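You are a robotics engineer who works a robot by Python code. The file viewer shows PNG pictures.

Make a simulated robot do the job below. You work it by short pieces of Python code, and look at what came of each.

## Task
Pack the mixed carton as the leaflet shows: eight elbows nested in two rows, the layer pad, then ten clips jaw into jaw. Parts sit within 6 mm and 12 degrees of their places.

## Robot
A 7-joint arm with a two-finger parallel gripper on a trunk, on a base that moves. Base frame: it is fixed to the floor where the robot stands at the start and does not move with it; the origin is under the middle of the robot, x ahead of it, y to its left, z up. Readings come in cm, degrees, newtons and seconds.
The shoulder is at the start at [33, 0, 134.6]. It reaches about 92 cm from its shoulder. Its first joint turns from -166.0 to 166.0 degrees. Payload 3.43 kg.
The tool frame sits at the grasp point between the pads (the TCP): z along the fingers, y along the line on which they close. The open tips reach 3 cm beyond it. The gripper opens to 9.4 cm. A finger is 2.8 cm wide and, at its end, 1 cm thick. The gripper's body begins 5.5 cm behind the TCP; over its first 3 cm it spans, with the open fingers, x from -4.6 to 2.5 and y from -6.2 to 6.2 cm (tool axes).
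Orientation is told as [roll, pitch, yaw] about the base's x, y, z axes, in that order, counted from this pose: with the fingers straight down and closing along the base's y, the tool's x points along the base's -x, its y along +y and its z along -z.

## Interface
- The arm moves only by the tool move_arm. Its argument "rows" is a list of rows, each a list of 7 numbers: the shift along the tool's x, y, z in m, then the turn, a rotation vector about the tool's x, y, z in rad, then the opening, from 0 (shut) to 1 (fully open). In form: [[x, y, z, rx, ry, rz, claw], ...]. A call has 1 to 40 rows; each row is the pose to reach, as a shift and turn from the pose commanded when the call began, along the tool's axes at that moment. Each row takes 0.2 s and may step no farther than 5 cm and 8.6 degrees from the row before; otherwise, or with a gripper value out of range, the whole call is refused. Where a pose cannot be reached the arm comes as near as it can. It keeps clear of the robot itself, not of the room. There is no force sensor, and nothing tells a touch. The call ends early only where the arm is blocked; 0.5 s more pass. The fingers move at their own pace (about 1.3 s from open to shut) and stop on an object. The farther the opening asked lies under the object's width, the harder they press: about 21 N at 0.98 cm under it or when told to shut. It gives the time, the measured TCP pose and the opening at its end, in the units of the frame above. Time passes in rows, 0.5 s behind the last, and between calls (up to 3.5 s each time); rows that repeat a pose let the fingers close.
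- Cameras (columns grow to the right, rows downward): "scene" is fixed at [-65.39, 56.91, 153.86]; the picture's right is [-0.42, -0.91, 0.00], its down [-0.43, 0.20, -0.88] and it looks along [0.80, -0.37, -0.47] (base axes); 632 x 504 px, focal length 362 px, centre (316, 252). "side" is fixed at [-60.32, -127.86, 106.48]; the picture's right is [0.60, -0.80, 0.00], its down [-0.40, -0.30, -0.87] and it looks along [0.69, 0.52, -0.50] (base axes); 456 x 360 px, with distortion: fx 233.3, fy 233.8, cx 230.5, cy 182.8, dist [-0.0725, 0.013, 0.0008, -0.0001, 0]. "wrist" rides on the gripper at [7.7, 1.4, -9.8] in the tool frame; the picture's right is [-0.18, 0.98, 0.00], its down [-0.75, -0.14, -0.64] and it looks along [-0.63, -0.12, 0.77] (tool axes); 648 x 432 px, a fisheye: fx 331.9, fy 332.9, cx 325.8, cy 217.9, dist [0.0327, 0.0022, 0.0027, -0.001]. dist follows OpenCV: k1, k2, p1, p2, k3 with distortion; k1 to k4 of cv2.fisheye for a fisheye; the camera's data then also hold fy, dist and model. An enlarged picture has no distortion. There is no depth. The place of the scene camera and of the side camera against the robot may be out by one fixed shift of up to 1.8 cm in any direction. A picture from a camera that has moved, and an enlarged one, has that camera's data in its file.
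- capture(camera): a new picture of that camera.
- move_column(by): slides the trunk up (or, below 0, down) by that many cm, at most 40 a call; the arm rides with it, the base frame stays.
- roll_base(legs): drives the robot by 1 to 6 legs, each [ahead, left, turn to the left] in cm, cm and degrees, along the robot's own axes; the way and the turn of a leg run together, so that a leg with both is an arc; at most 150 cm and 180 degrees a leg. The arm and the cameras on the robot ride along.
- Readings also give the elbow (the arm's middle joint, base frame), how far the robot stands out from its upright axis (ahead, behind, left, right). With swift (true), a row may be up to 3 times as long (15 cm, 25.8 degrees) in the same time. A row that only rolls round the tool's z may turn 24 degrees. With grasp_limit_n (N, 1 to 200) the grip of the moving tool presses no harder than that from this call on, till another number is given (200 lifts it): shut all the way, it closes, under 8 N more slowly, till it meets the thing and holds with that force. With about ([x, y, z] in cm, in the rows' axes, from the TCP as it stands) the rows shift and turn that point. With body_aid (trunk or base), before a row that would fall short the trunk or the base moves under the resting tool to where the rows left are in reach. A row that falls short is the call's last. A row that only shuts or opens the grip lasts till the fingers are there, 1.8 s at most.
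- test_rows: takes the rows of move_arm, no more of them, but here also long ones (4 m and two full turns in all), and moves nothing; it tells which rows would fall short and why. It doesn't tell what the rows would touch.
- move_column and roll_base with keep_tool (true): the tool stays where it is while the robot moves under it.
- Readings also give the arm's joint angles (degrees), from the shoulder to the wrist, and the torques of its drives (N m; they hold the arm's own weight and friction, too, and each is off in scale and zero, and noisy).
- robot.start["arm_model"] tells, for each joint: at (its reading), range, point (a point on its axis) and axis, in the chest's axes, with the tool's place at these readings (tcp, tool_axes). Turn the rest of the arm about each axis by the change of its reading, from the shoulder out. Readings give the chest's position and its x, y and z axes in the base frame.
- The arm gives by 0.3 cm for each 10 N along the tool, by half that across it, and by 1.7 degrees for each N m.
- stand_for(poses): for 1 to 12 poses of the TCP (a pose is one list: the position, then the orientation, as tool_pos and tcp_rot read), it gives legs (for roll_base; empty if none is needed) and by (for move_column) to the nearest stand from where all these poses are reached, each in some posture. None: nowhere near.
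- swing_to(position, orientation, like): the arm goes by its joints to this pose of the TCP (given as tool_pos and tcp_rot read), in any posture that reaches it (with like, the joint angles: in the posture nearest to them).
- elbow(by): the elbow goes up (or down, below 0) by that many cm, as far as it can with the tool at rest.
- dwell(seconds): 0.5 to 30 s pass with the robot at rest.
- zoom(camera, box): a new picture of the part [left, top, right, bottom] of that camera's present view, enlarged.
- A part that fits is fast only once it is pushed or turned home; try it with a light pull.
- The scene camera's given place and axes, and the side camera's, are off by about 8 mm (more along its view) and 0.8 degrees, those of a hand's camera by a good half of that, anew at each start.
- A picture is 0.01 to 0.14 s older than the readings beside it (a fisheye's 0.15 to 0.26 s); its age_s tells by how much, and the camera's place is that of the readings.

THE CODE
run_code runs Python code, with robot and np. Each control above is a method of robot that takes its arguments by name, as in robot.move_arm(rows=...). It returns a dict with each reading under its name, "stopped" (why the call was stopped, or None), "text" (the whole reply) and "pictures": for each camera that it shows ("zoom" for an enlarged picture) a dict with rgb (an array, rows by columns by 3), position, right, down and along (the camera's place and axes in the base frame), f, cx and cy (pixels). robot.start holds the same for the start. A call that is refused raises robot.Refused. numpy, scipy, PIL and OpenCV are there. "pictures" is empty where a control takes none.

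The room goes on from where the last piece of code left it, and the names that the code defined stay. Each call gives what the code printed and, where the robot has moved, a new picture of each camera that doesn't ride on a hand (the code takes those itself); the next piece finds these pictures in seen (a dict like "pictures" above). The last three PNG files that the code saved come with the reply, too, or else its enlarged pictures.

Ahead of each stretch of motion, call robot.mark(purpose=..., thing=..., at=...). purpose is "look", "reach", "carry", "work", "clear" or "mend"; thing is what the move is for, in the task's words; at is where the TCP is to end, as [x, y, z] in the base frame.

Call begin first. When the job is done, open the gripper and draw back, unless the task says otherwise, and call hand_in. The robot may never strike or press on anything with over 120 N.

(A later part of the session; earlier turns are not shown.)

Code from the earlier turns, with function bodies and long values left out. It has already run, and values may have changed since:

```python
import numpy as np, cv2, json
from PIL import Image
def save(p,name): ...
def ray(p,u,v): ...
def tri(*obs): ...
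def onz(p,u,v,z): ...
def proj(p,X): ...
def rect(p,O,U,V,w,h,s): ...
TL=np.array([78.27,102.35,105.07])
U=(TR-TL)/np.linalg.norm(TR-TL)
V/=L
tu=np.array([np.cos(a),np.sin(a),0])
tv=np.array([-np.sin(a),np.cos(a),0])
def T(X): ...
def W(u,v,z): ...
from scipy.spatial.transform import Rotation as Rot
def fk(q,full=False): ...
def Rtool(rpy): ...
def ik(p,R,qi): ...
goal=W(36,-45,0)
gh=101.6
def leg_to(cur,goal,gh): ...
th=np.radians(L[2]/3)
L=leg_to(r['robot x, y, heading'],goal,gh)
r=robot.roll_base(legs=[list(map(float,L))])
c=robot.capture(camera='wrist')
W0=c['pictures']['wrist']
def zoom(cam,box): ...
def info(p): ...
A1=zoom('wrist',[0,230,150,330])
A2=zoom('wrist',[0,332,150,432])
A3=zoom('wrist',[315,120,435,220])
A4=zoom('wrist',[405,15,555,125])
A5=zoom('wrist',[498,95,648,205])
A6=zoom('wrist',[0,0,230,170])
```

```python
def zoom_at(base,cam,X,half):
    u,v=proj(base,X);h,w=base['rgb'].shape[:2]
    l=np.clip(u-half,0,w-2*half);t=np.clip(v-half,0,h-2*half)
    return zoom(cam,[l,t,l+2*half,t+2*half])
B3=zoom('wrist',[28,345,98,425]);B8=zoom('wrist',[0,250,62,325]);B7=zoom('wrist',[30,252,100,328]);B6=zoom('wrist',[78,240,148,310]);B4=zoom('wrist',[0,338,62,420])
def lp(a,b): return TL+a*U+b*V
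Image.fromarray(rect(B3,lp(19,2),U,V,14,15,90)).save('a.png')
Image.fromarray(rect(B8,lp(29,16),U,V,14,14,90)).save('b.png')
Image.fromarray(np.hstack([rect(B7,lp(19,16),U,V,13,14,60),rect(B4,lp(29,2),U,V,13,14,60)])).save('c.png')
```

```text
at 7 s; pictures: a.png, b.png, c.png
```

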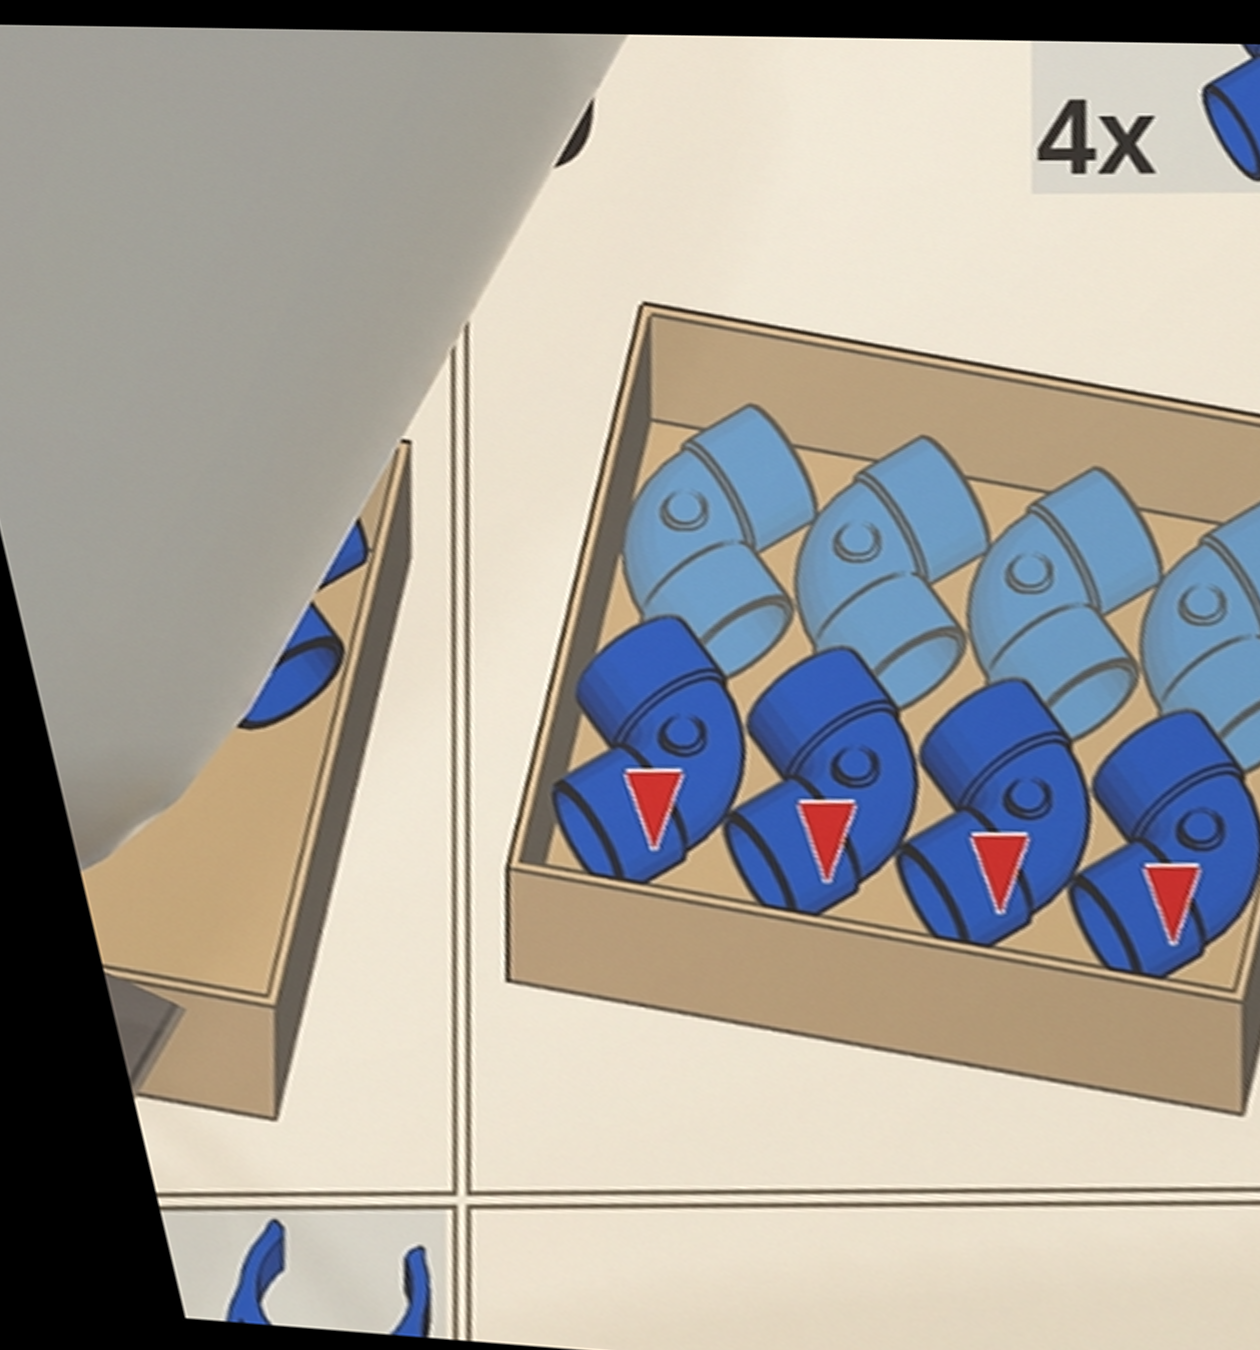

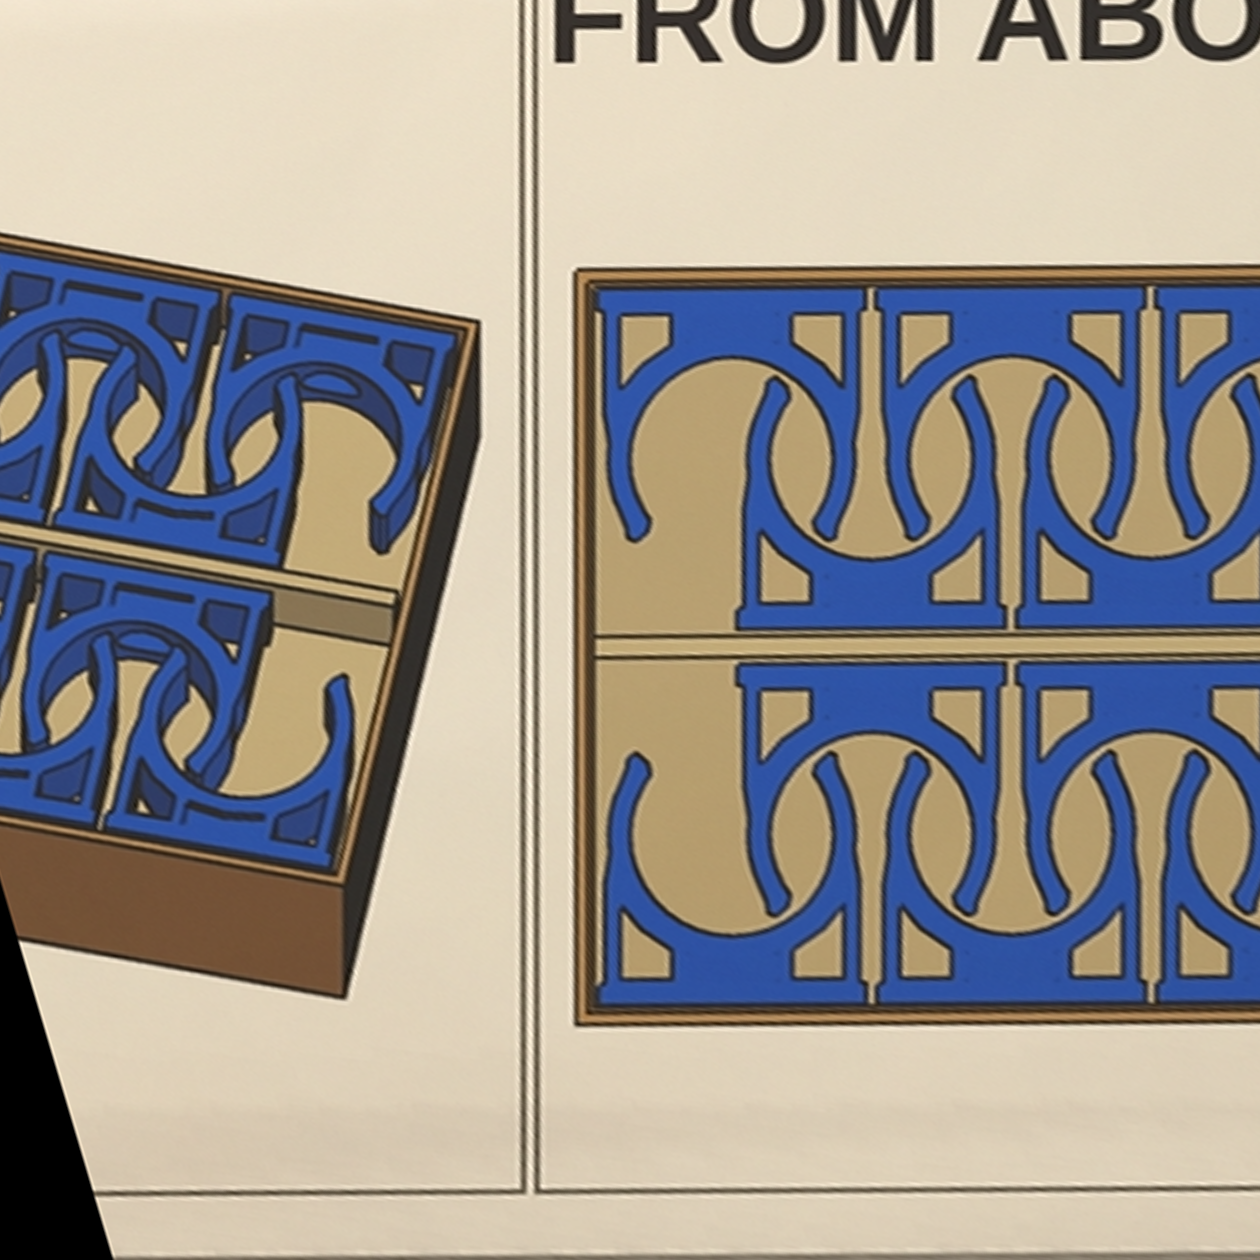

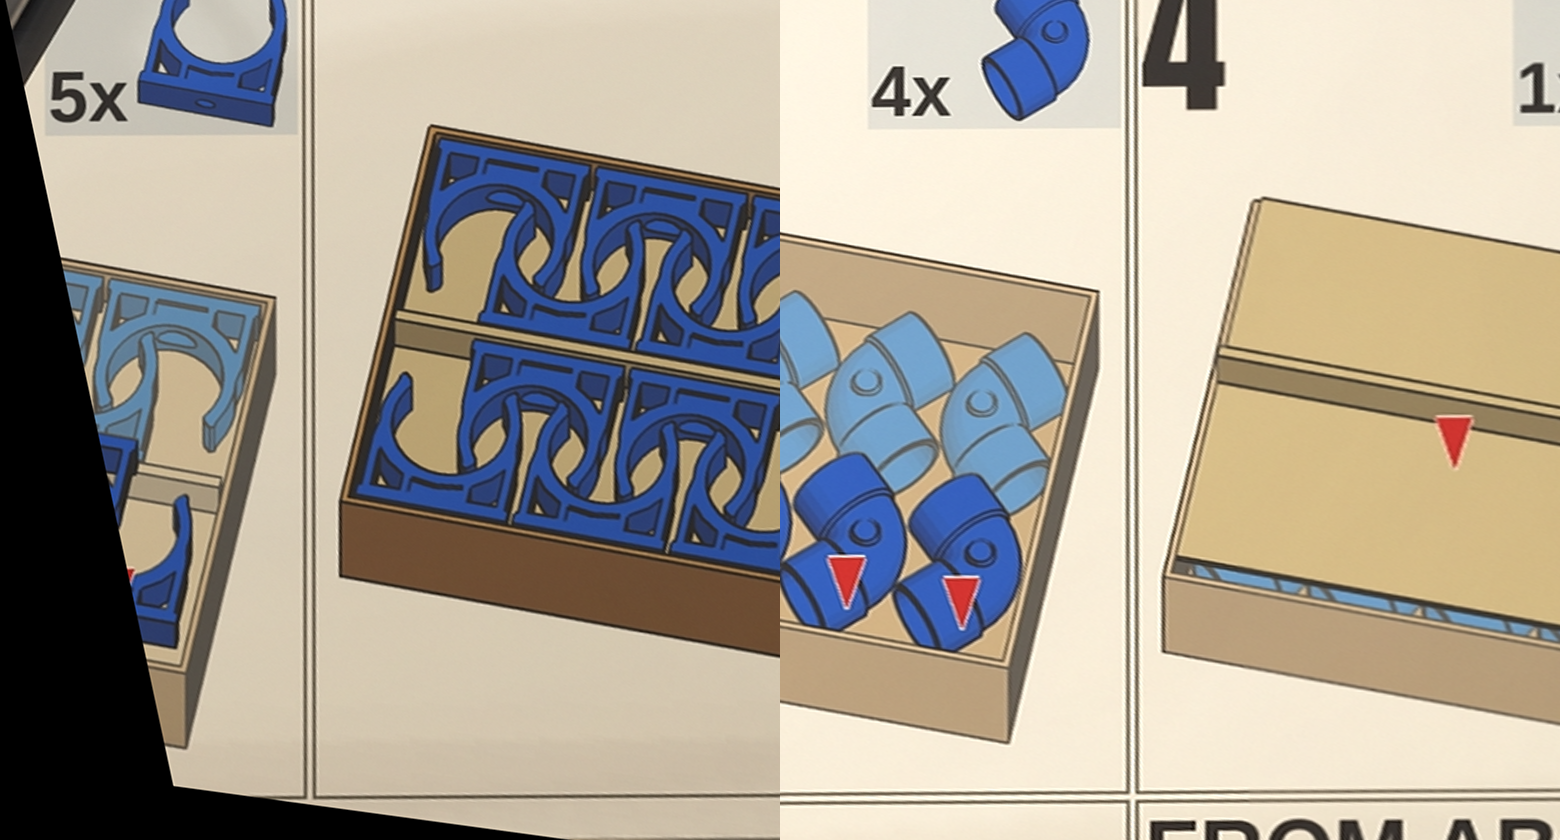

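```python
B3=zoom('wrist',[30,345,84,425]);
Image.fromarray(rect(B3,lp(24,4.5),U,V,11,11,120)).save('a.png')
Image.fromarray(rect(B8,lp(34.5,18),U,V,11.5,10.5,120)).save('b.png')
Image.fromarray(rect(B4,lp(34.5,4.5),U,V,11,11,100)).save('c.png')
```

```text
at 7 s; pictures: a.png, b.png, c.png
```

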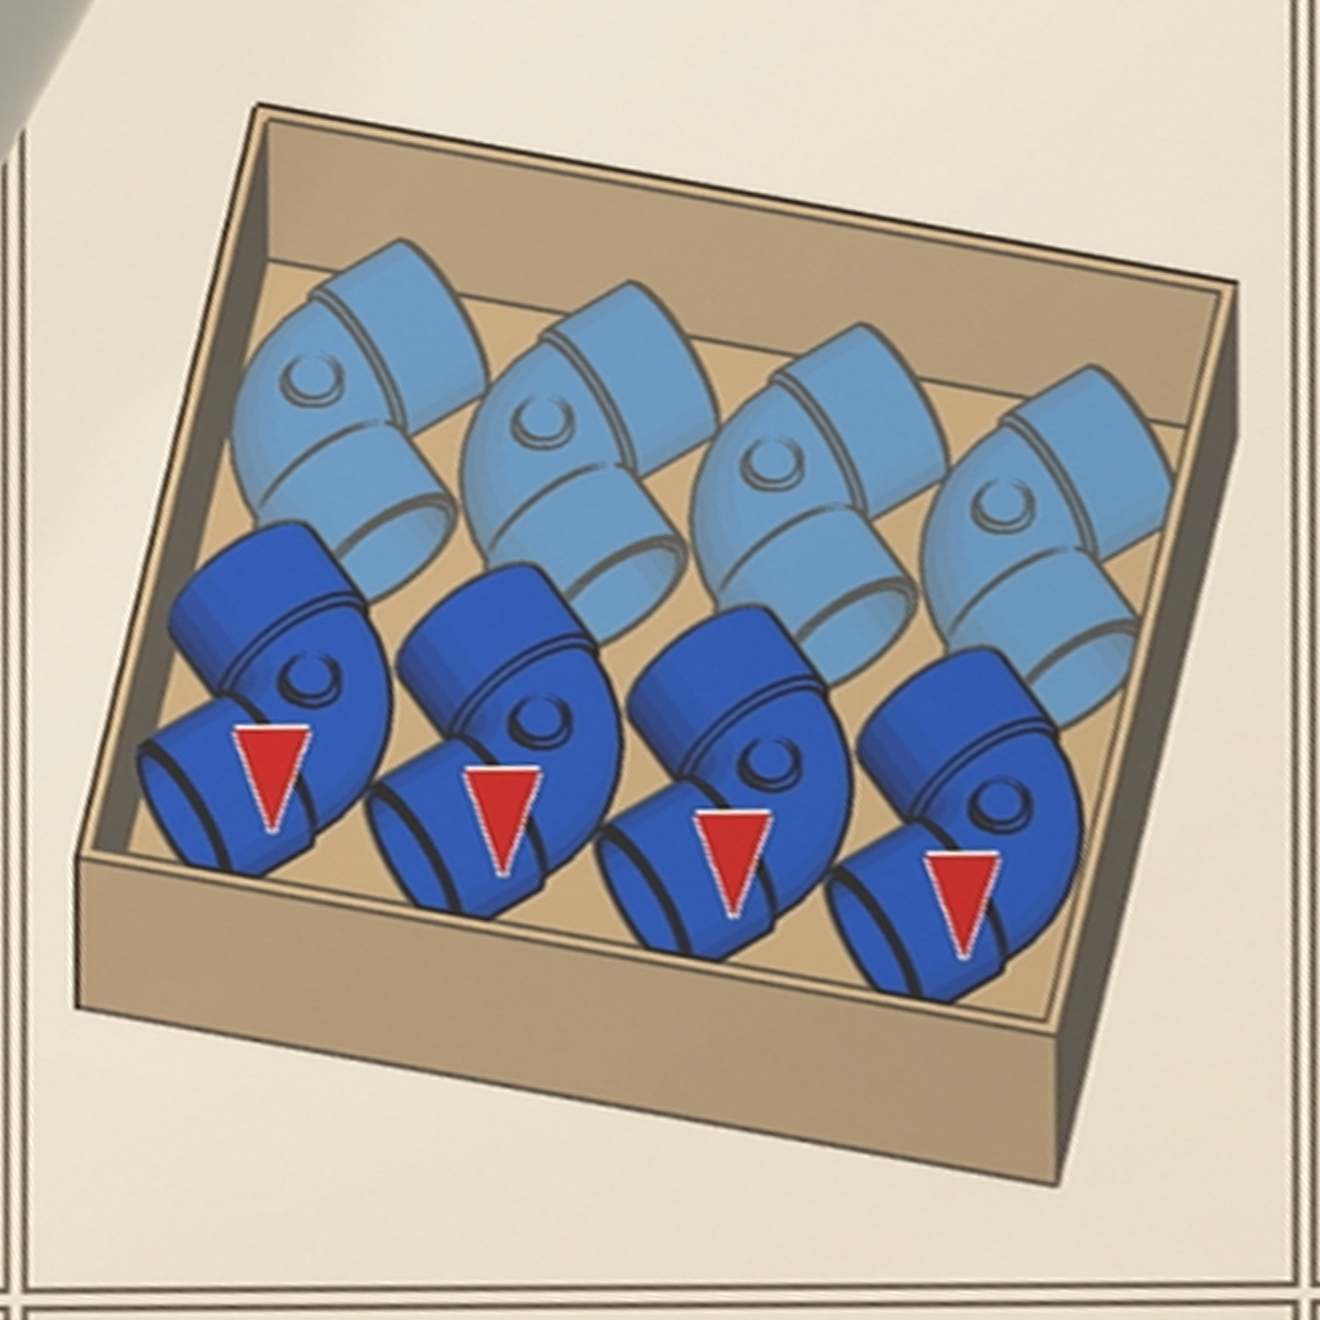

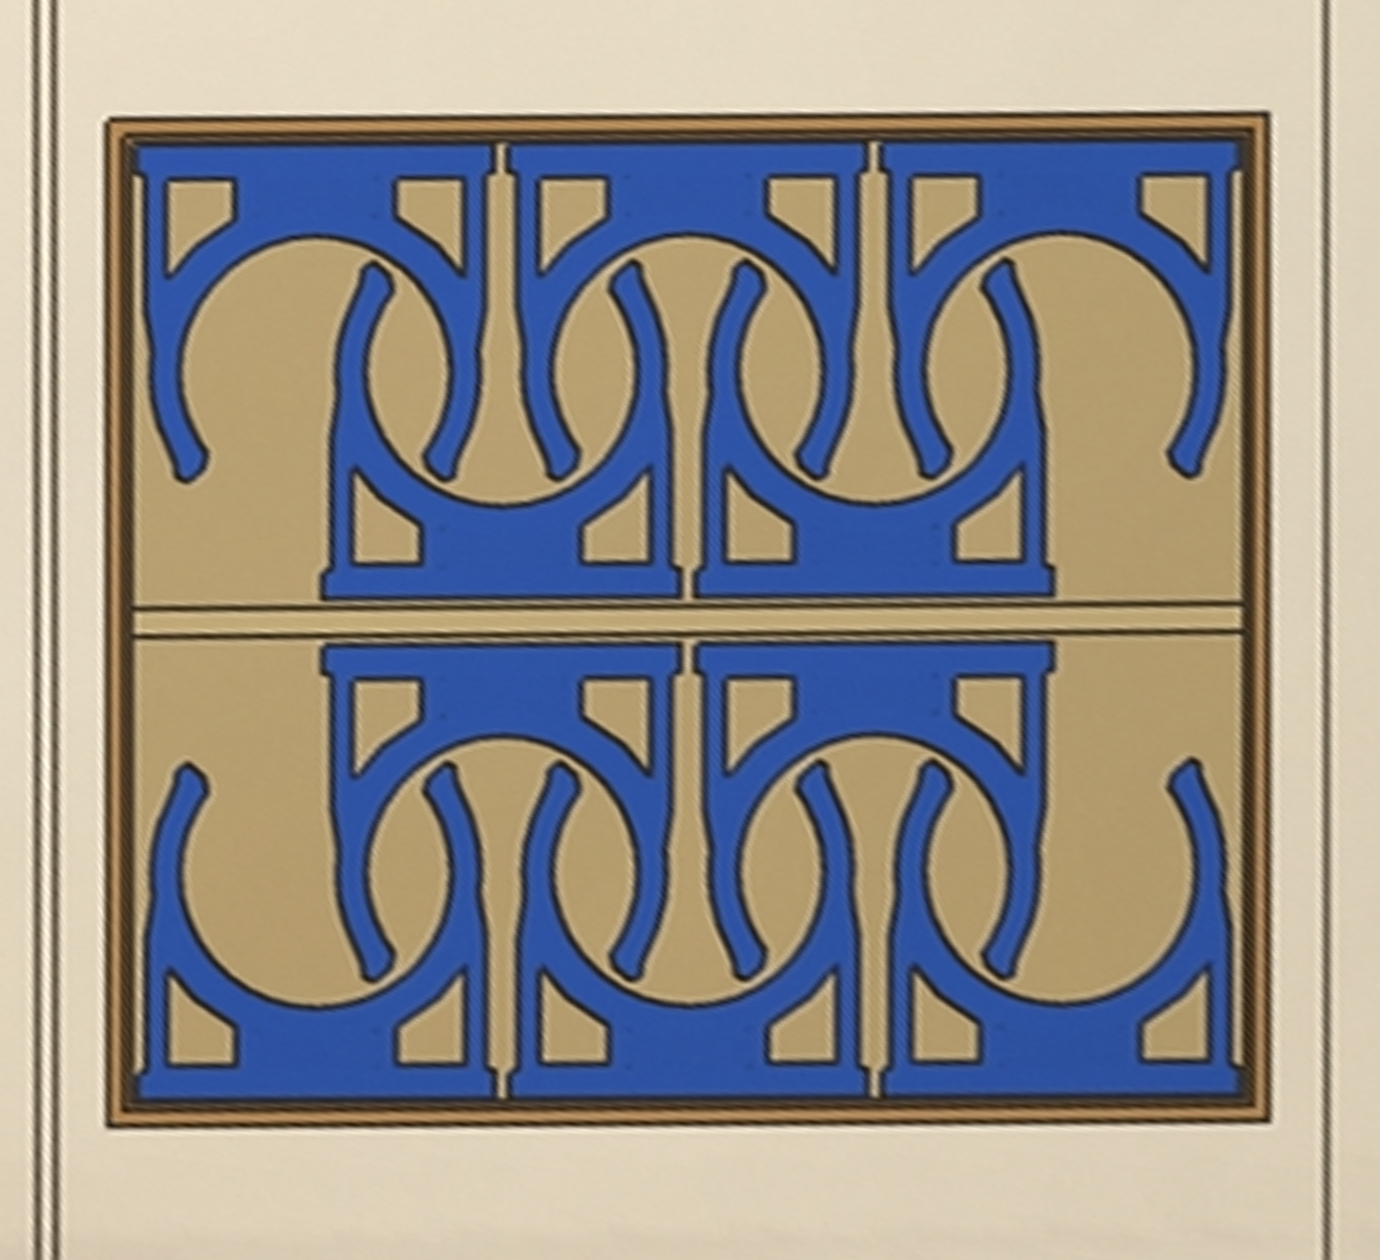

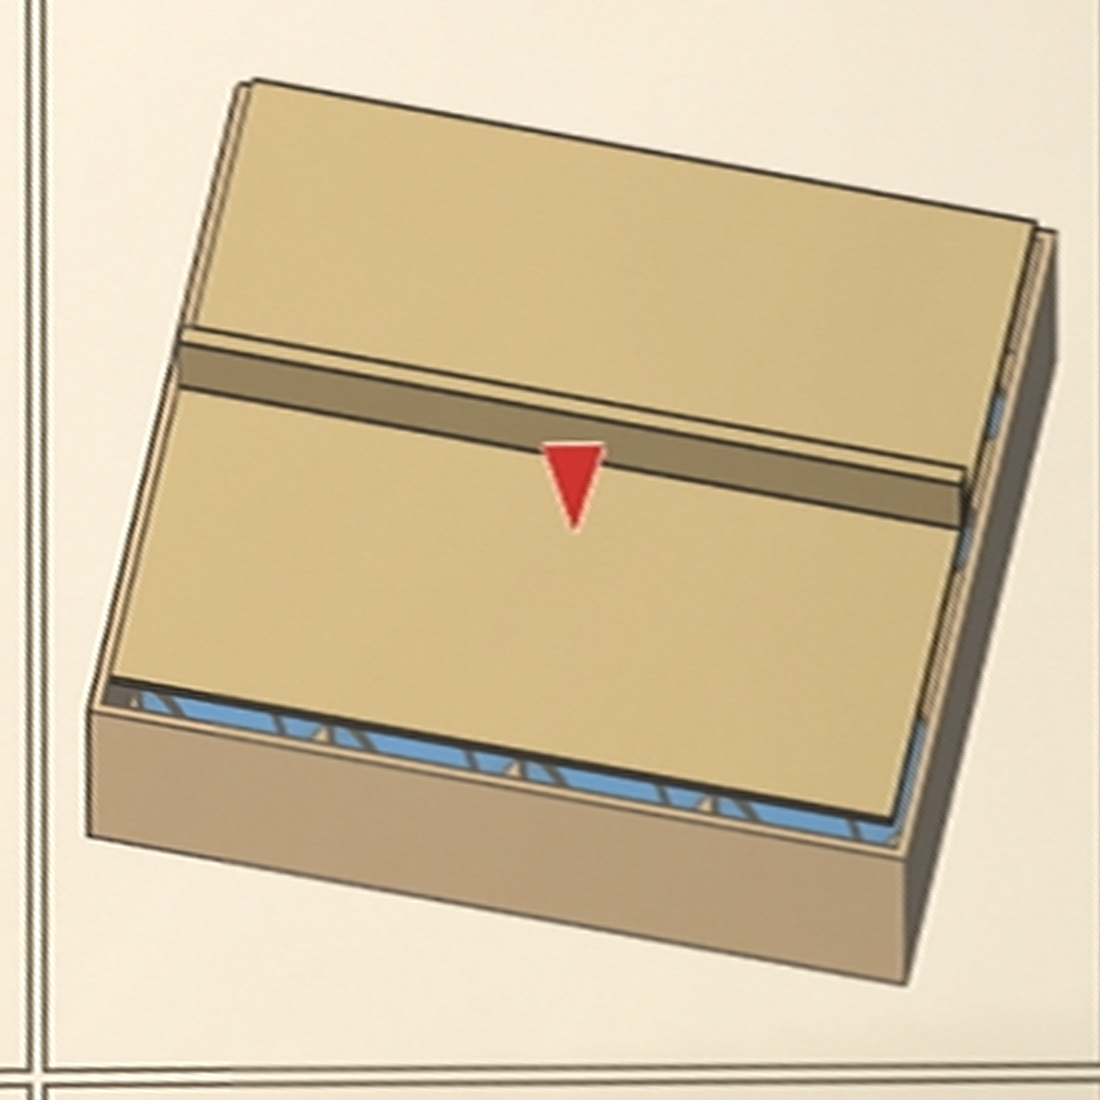

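```python
np.set_printoptions(precision=3,suppress=True,linewidth=160)
Rt=Rtool(r['tcp_rot']);pt=np.array(r['tool_pos']);print(r['tcp_rot'],r['tool_pos'])
print('cam in tool',Rt.T@(W0['position']-pt),Rt.T@W0['right'],Rt.T@W0['down'],Rt.T@W0['along'])
F1=zoom('wrist',[100,150,260,330]);F2=zoom('wrist',[415,110,585,290])
Image.fromarray(np.hstack([F1['rgb'],F2['rgb']])).save('a.png')
def grid(img,s,x0,y0,step=1):
    img=img.copy()
    for k in range(int(np.ceil(x0)),int(x0+img.shape[1]/s)+1,step):
        x=int((k-x0)*s);cv2.line(img,(x,0),(x,img.shape[0]),(255,255,0),1);cv2.putText(img,str(k),(x+2,12),0,.45,(255,0,0),1)
    for k in range(int(np.ceil(y0)),int(y0+img.shape[0]/s)+1,step):
        y=int((k-y0)*s);cv2.line(img,(0,y),(img.shape[1],y),(255,255,0),1);cv2.putText(img,str(k),(2,y-2),0,.45,(255,0,0),1)
    return img
a=grid(rect(F1,pt+Rt@[1.4,-8,-7],Rt[:,1],Rt[:,2],5,11,80),80,-8,-7);b=grid(rect(F2,pt+Rt@[1.4,3,-7],Rt[:,1],Rt[:,2],5,11,80),80,3,-7)
Image.fromarray(np.hstack([a,b])).save('b.png')
G=zoom('scene',[80,195,150,275]);save(G,'c.png')
```

```text
[0.1, 0.1, 101.5] [74.21, 74.71, 96.4]
cam in tool [ 7.776  1.555 -9.664] [-0.18   0.984  0.002] [-0.754 -0.137 -0.643] [-0.632 -0.117  0.766]
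at 7 s; pictures: a.png, b.png, c.png
```

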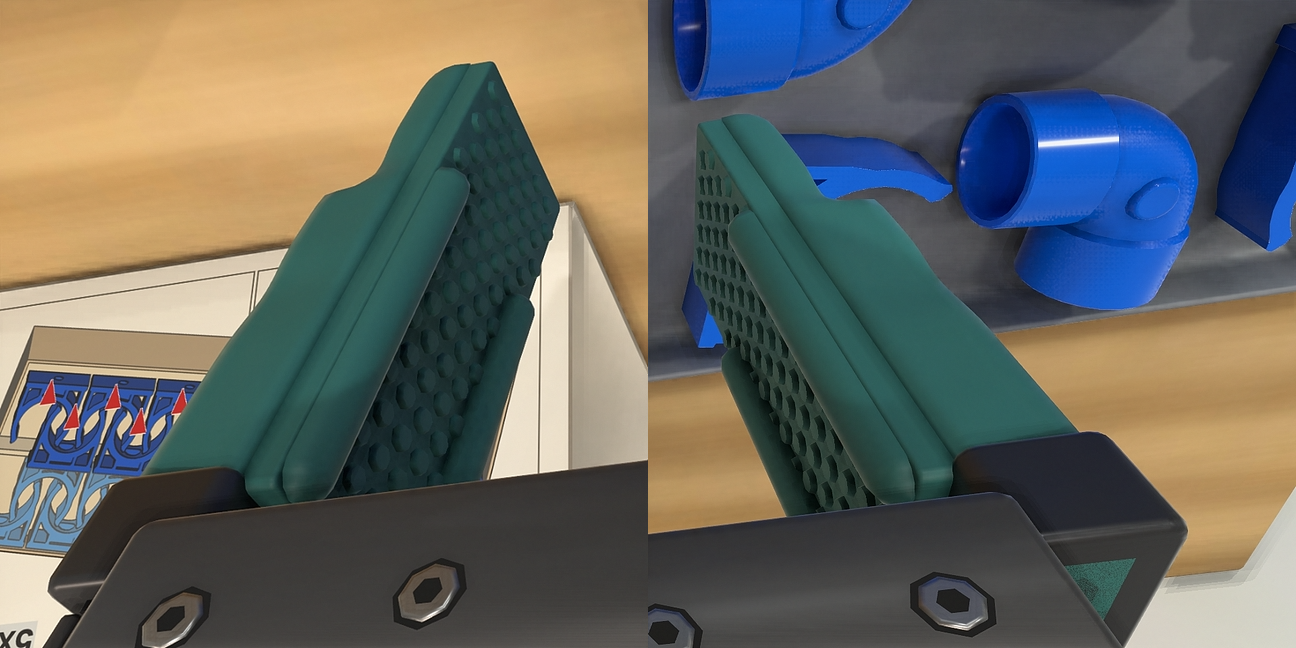

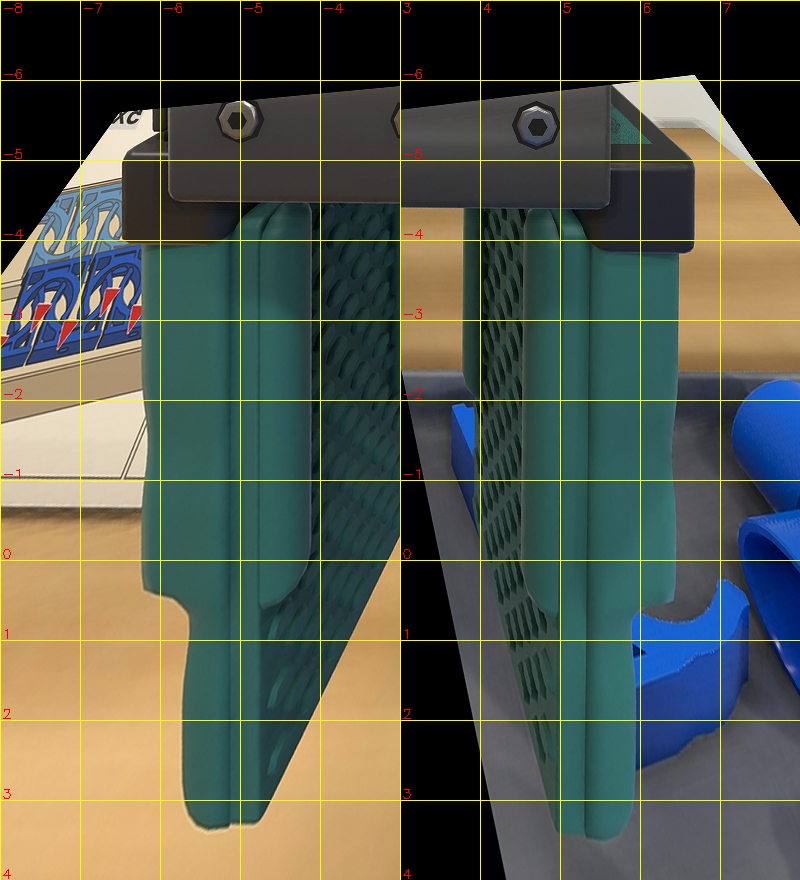

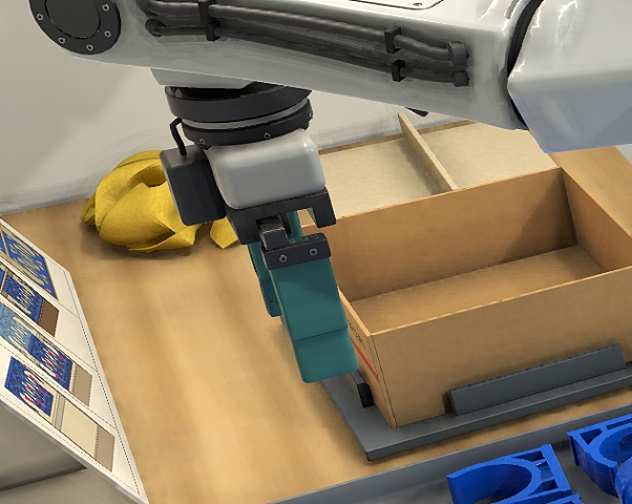

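```python
F=1400.;BW,BH=2700,1500;BCX,BCY=1350.,930.
jj,ii=np.meshgrid(np.arange(BW),np.arange(BH));_x=(jj-BCX)/F;_y=(ii-BCY)/F;_t=np.hypot(_x,_y)+1e-9
BD=np.stack([np.sin(_t)*_x/_t,np.sin(_t)*_y/_t,np.cos(_t)],-1).astype(np.float32)
BX=BD[...,0]/np.maximum(BD[...,2],.05);BY=BD[...,1]/np.maximum(BD[...,2],.05)
VIEWS=[]
ST=dict(p=np.array(r['tool_pos'],float),R=Rtool(r['tcp_rot']),g=1.0,last=r)
def snap(name=''):
    base=robot.capture(camera='wrist')['pictures']['wrist']
    pb=dict(base,position=np.zeros(3),right=[1,0,0],down=[0,1,0],along=[0,0,1])
    uv=proj(pb,BD).astype(np.float32)
    big=cv2.remap(base['rgb'],uv[...,0]-.5,uv[...,1]-.5,cv2.INTER_LINEAR).astype(np.float32)*1e-3
    wsum=np.full((BH,BW),1e-3,np.float32)
    for t in (0,100,200):
        for l in (0,104,207,311,414,518):
            z=zoom('wrist',[l,t,l+130,t+130]);h,w=z['rgb'].shape[:2]
            mu=(z['f']*BX+z['cx']-.5).astype(np.float32);mv=(z['f']*BY+z['cy']-.5).astype(np.float32)
            wt=np.clip(np.minimum(np.minimum(mu,w-1-mu),np.minimum(mv,h-1-mv)),0,60)
            ys,xs=np.where(wt.any(1))[0],np.where(wt.any(0))[0]
            if len(ys)==0: continue
            s=(slice(ys[0],ys[-1]+1),slice(xs[0],xs[-1]+1))
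            big[s]+=cv2.remap(z['rgb'],mu[s],mv[s],cv2.INTER_LINEAR)*wt[s][...,None];wsum[s]+=wt[s]
    img=np.clip(big/wsum[...,None],0,255).astype(np.uint8)
    v=dict(name=name,img=img,cp=np.array(base['position']),cR=np.stack([base['right'],base['down'],base['along']],1),
           cmdp=ST['p'].copy(),cmdR=ST['R'].copy(),read=dict((k,x) for k,x in ST['last'].items() if k not in('pictures','text')))
    VIEWS.append(v);return v
import time
t=time.time();V0=snap('start');print(time.time()-t)
Image.fromarray(V0['img'][::-1,::-1]).resize((1350,750),Image.LANCZOS).save('a.png')
for X in [(85.15,73.64,86.3),(89.44,55.82,86.3),(111.27,60.87,86),(107,78.7,86)]: print(T(X))
print(T(onz(W0,132,102,86.3)),T(onz(W0,0,166,86.3)))
```

```text
37.21446633338928
[45.225 26.365 86.3  ]
[45.844  8.046 86.3  ]
[68.244  8.603 86.   ]
[67.646 26.928 86.   ]
[47.2   25.725 86.3  ] [65.231 26.273 86.3  ]
at 7 s; pictures: a.png
```

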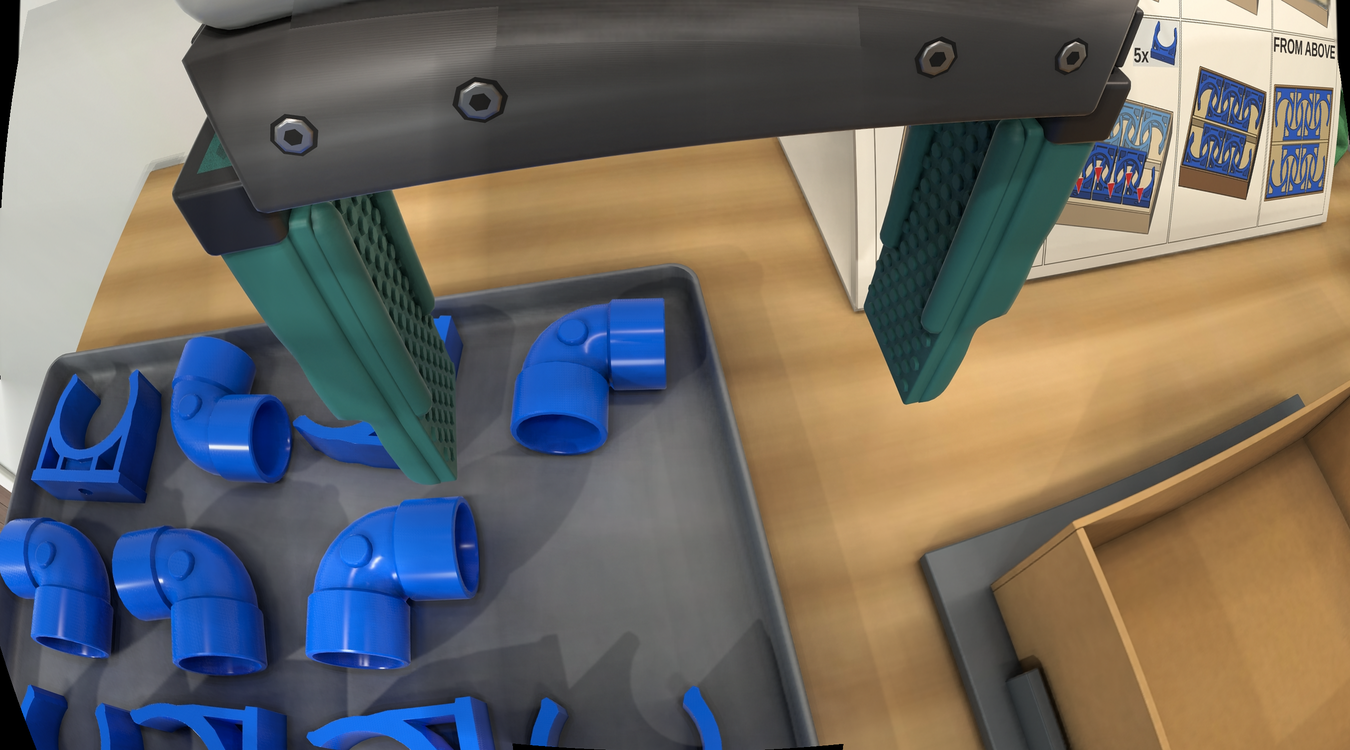

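```python
RT=np.stack([tu,tv,[0,0,1]],1)   # table axes in base frame
def Rpsi(psi): return Rtool([0,0,101.6+psi])
def psi_of(R): 
    x=-R[:,0];return (np.degrees(np.arctan2(x[1],x[0]))-101.6+180)%360-180
ST['psi']=psi_of(ST['R'])
def fillet(P,rad):
    P=[np.array(p,float) for p in P];out=[P[0]]
    for i in range(1,len(P)-1):
        a,b,c=P[i-1],P[i],P[i+1];l1,l2=np.linalg.norm(a-b),np.linalg.norm(c-b)
        r1=min(rad,l1*(.999 if i==1 else .5));r2=min(rad,l2*(.999 if i==len(P)-2 else .5))
        s,e=b+(a-b)/l1*r1,b+(c-b)/l2*r2
        for t in np.linspace(0,1,20): out.append((1-t)**2*s+2*t*(1-t)*b+t*t*e)
    out.append(P[-1]);out=np.array(out)
    d=np.r_[0,np.cumsum(np.linalg.norm(np.diff(out,axis=0),axis=1)+1e-9)]
    s=np.linspace(0,d[-1],600)
    return np.stack([np.interp(s,d,out[:,k]) for k in range(3)],1),s
def plan(pts,psi=None,g=None,rad=4,turn=(0,0),vmax=4.2,v0=1.2,v1=.8,gspan=(0.,.7)):
    """pts in table frame; yaw changes between turn[0] cm after the start and turn[1] cm before the end"""
    p0=T(ST['p']);psi0=ST['psi'];psi=psi0 if psi is None else psi;g0=ST['g'];g=g0 if g is None else g
    P,s=fillet([p0]+list(pts),rad);L=s[-1]
    f=np.clip((s-turn[0])/max(L-turn[0]-turn[1],1e-6),0,1);f=.6*f+.4*(3*f*f-2*f**3)
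    Y=psi0+(psi-psi0)*f
    G=g0+(g-g0)*np.clip((s/L-gspan[0])/(gspan[1]-gspan[0]),0,1)
    v=np.minimum(vmax,np.minimum(np.sqrt(v0**2+2.2*s),np.sqrt(v1**2+1.6*(L-s))))
    c=np.r_[0,np.cumsum(np.maximum(np.diff(s)/v[1:],np.abs(np.diff(Y))/8.2))]
    n=int(np.ceil(c[-1]));cs=np.linspace(0,c[-1],n+1)[1:]
    out=[]
    for x in cs:
        gg=float(np.interp(x,c,G))
        out.append((np.array([np.interp(x,c,P[:,k]) for k in range(3)]),float(np.interp(x,c,Y)),gg))
    return out
def torows(way):
    rows=[]
    for p,psi,g in way:
        d=ST['R'].T@(W(*p)-ST['p'])/100;rv=Rot.from_matrix(ST['R'].T@Rpsi(psi)).as_rotvec()
        if abs(psi-ST['psi'])>170:   # keep the turn's sense
            want=-np.radians(psi-ST['psi'])
            if np.sign(rv[2])!=np.sign(want): n=np.linalg.norm(rv);rv=rv/n*(n-2*np.pi)
        rows.append([*map(float,d),*map(float,rv),float(np.clip(g,0,1))])
    return rows
LOG=[]
def run(way,**kw):
    for i in range(0,len(way),40):
        w=way[i:i+40];res=robot.move_arm(rows=torows(w),**kw)
        p,psi,g=w[-1];ST.update(p=W(*p),R=Rpsi(psi),psi=psi,g=g,last=res)
        err=T(res['tool_pos'])-p;eR=np.degrees(Rot.from_matrix(Rtool(res['tcp_rot'])@Rpsi(psi).T).as_rotvec())@RT
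        LOG.append((p,psi,err,eR,res['joint angles']))
        print('t',res['time_s'],'at',p.round(2),round(psi,1),'err',err.round(2),eR.round(1),'gap',res['finger_gap'],'q',res['joint angles'],'trunk',res['chest position'][2],res['stopped'] or '')
        extra=[l for l in res['text'].split('\n') if l.split(':')[0] not in ('time_s','tool_pos','tcp_rot','finger_gap','joint angles','joint torques','elbow','trunk travel left (down, up)','robot x, y, heading','stands out','chest position','chest axes')]
        if extra: print(extra)
        if res['stopped'] or np.linalg.norm(err)>.8: raise RuntimeError('move fell short')
    return res
def mark(purpose,thing,p): robot.mark(purpose=purpose,thing=thing,at=[float(x) for x in W(*p)])
CAMP=np.array([7.7,1.4,-9.8]);CAMR=Rt.T@V0['cR']
def predict(p,psi,X):
    R=Rpsi(psi);c=W(*p)+R@CAMP;Rc=R@CAMR
    return proj(dict(W0,position=c,right=Rc[:,0],down=Rc[:,1],along=Rc[:,2]),np.array([W(*x) for x in X]))
X=[(47.2,25.7,86),(47.6,7.4,86),(68.8,8,86),(68.4,26.3,86),(47.2,25.7,80),(47.6,7.4,80),(68.8,8,80),(68.4,26.3,80),(77,7,79),(98,7,79),(98,25,79),(77,25,79)]
for p,psi in [((58,13,99),0),((60,12,101),0),((56,14,100),-10)]:
    print(p,psi,predict(p,psi,X).round(0).tolist())
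```

```text
(58, 13, 99) 0 [[465.0, 212.0], [467.0, -0.0], [166.0, 65.0], [247.0, 246.0], [447.0, 176.0], [440.0, -6.0], [194.0, 47.0], [256.0, 208.0], [122.0, 62.0], [6.0, 121.0], [73.0, 227.0], [188.0, 205.0]]
(60, 12, 101) 0 [[476.0, 204.0], [482.0, 10.0], [203.0, 63.0], [271.0, 237.0], [458.0, 172.0], [455.0, 3.0], [224.0, 47.0], [278.0, 202.0], [151.0, 59.0], [28.0, 116.0], [92.0, 222.0], [210.0, 199.0]]
(56, 14, 100) -10 [[463.0, 182.0], [412.0, -33.0], [147.0, 87.0], [255.0, 246.0], [444.0, 150.0], [395.0, -31.0], [176.0, 67.0], [263.0, 209.0], [116.0, 92.0], [24.0, 162.0], [100.0, 251.0], [200.0, 215.0]]
at 7 s; pictures: none, as the robot has not moved
```

```python
p=(55,10.5,103);print(predict(p,0,X).round(0).tolist())
way=plan([(44,20,101),p],psi=0,rad=8)
print(robot.test_rows(rows=torows(way))['text'])
mark('look','carton',p);run(way)
V1=snap('carton');Image.fromarray(V1['img'][::-1,::-1]).resize((1620,900),Image.LANCZOS).save('a.png')
```

```text
[[424.0, 210.0], [413.0, 30.0], [166.0, 89.0], [236.0, 240.0], [413.0, 179.0], [398.0, 21.0], [189.0, 70.0], [245.0, 207.0], [128.0, 81.0], [22.0, 129.0], [82.0, 225.0], [186.0, 205.0]]
every row is in reach
t 9.3 at [ 55.   10.5 103. ] 0.0 err [ 0.04  0.02 -0.27] [ 0.   0.2 -0.1] gap 9.41 q [-26.5, 66.9, 97.7, 129.5, -67.3, -99.0, -102.9] trunk 134.63 
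["joints allow a turn about the tool's z of: [290.0, -70.0]"]
at 9 s; pictures: scene, side, a.png
```

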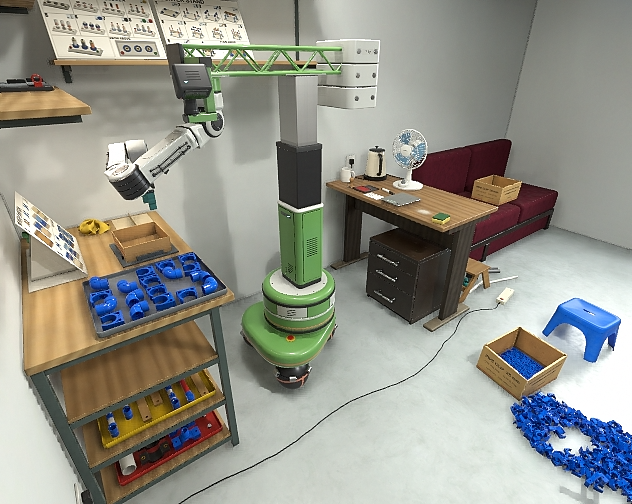

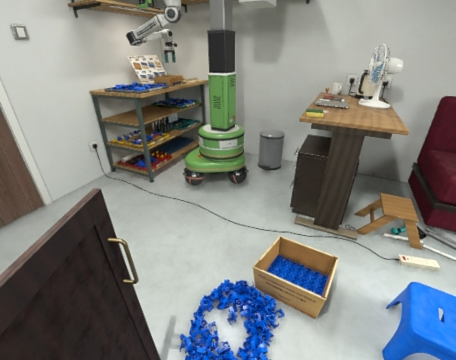

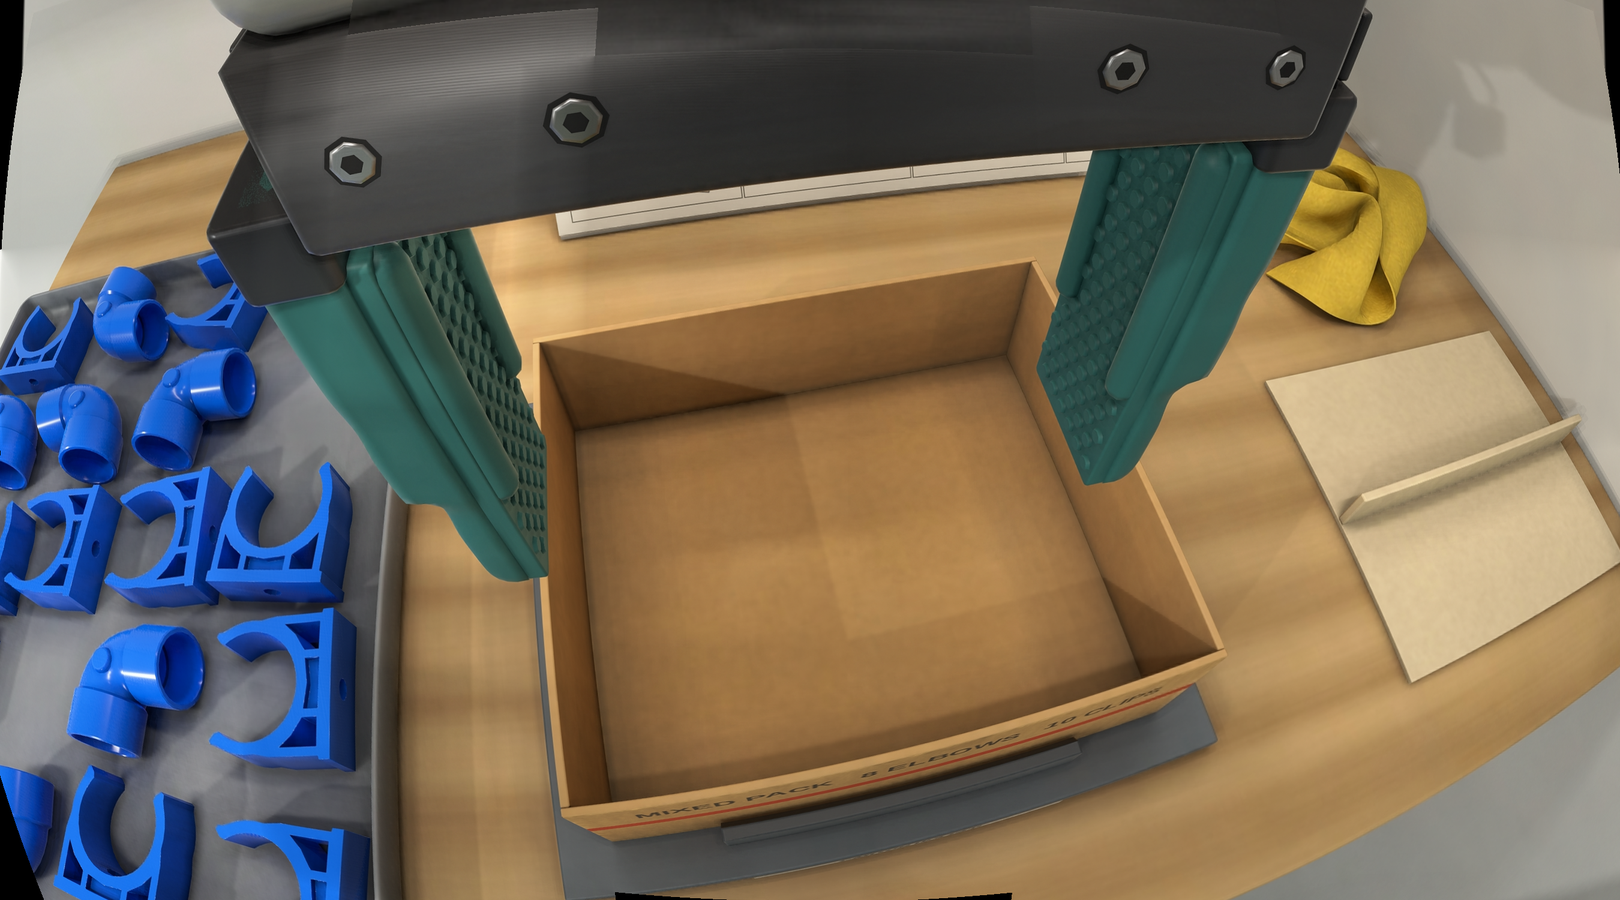

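```python
from scipy.ndimage import map_coordinates, gaussian_filter
FCX,FCY=BW-1-BCX,BH-1-BCY
FL=np.diag([-1.,-1,1])
CAMR=Rot.from_matrix(CAMR).as_matrix()
HE=np.zeros(6)  # hand-eye correction in tool axes: cm, degrees
def prep(v):
    v['F']=np.ascontiguousarray(v['img'][::-1,::-1])
    v['S']=cv2.GaussianBlur(v['F'].astype(np.float32),(0,0),1.0)
    Rc=Rot.from_matrix(v['cR']).as_matrix()
    Rtl=Rc@CAMR.T
    v['tp_cam']=T(v['cp']-Rtl@CAMP);v['tR_cam']=RT.T@Rtl
    v['tp_read']=T(v['read']['tool_pos']);v['tR_read']=RT.T@Rtool(v['read']['tcp_rot'])
    v['tp_cmd']=T(v['cmdp']);v['tR_cmd']=RT.T@v['cmdR']
    v['tp']=(v['tp_cam']+v['tp_read'])/2
    v['tR']=Rot.from_matrix(np.stack([v['tR_cam'],v['tR_read']])).mean().as_matrix()
    v.setdefault('d',np.zeros(6))
    print(v['name'],'cam-cmd',v['tp_cam']-v['tp_cmd'],np.degrees(Rot.from_matrix(v['tR_cam']@v['tR_cmd'].T).as_rotvec()),'read-cmd',v['tp_read']-v['tp_cmd'],np.degrees(Rot.from_matrix(v['tR_read']@v['tR_cmd'].T).as_rotvec()))
def rv(d): return Rot.from_rotvec(np.radians(d)).as_matrix()
def toolpose(v,d=None):
    d=v['d'] if d is None else d
    return v['tp']+d[:3],rv(d[3:])@v['tR']
def campose(v,he=None,d=None):
    he=HE if he is None else he;p,R=toolpose(v,d)
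    return p+R@(CAMP+he[:3]),R@rv(he[3:])@CAMR@FL
def pj(cam,X):
    c,R=cam;Y=(np.asarray(X,float)-c)@R;r_=np.hypot(Y[...,0],Y[...,1])+1e-12;th=np.arctan2(r_,Y[...,2])
    return np.stack([F*th*Y[...,0]/r_+FCX,F*th*Y[...,1]/r_+FCY],-1)
def rayv(cam,x,y):
    c,R=cam;a,b=(x-FCX)/F,(y-FCY)/F;t=np.hypot(a,b)+1e-12
    return c,R@np.array([np.sin(t)*a/t,np.sin(t)*b/t,np.cos(t)])
def hit(v,x,y,z):
    o,d=rayv(campose(v),x,y);return o+d*(z-o[2])/d[2]
def triv(*obs):
    A=np.zeros((3,3));b=np.zeros(3);Rr=[]
    for v,x,y in obs:
        o,d=rayv(campose(v),x,y);M=np.eye(3)-np.outer(d,d);A+=M;b+=M@o;Rr.append((o,M))
    X=np.linalg.solve(A,b);return X,[round(float(np.linalg.norm(M@(X-o))),2) for o,M in Rr]
def planview(v,u0,u1,v0,v1,z,s):
    jj,ii=np.meshgrid(np.arange(int((u1-u0)*s)),np.arange(int((v1-v0)*s)))
    X=np.stack([u0+jj/s,v1-ii/s,np.full(jj.shape,z,float)],-1);uv=pj(campose(v),X).astype(np.float32)
    return cv2.remap(v['F'],uv[...,0],uv[...,1],cv2.INTER_CUBIC)
prep(V0);prep(V1)
k=2700/1620
print('rim FL',triv((V0,1076*2,524*2),(V1,533*k,342*k)))
print('floor FR',triv((V0,1306*2,436*2),(V1,1007*k,355*k)))
print('leaflet BL',triv((V0,857*2,311*2),(V1,560*k,240*k)))
print('boss',triv((V0,356*2,549*2),(V1,173*k,382*k)),triv((V0,181*2,565*2),(V1,76*k,402*k)))
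print('clip tip',triv((V0,697*2,688*2),(V1,330*k,464*k)))
for q in [(533,342),(1036,259),(1227,654),(561,810)]: print(hit(V1,q[0]*k,q[1]*k,86.0))
```

```text
start cam-cmd [-0.155 -0.076 -0.136] [-0.  0.  0.] read-cmd [0. 0. 0.] [0. 0. 0.]
carton cam-cmd [-0.087 -0.064 -0.226] [-0.079  0.207 -0.158] read-cmd [ 0.039  0.018 -0.27 ] [ 0.   0.2 -0.1]
rim FL (array([46.406, 25.523, 87.477]), [0.07, 0.07])
floor FR (array([67.615, 25.904, 81.429]), [0.1, 0.1])
leaflet BL (array([45.557, 40.096, 79.906]), [0.09, 0.09])
boss (array([23.141, 30.827, 82.838]), [0.02, 0.02]) (array([15.311, 30.37 , 83.06 ]), [0.01, 0.01])
clip tip (array([34.518, 24.619, 82.033]), [0.02, 0.02])
[45.958 26.781 86.   ]
[68.801 27.604 86.   ]
[69.334  7.97  86.   ]
[46.568  7.428 86.   ]
at 9 s; pictures: none, as the robot has not moved
```

```python
a=grid(planview(V1,27,37,8,27,82.2,60),60,27,-27)
b=grid(planview(V0,20,30,26,36,81.4,60),60,20,-36);c=grid(planview(V0,27,37,33,42,81.4,60),60,27,-42)
Image.fromarray(np.hstack([a,np.vstack([b,c])])).save('a.png')
Image.fromarray(V1['F'][700:1400,0:700]).resize((1400,1400),Image.LANCZOS).save('b.png')
```

```text
at 9 s; pictures: a.png, b.png
```

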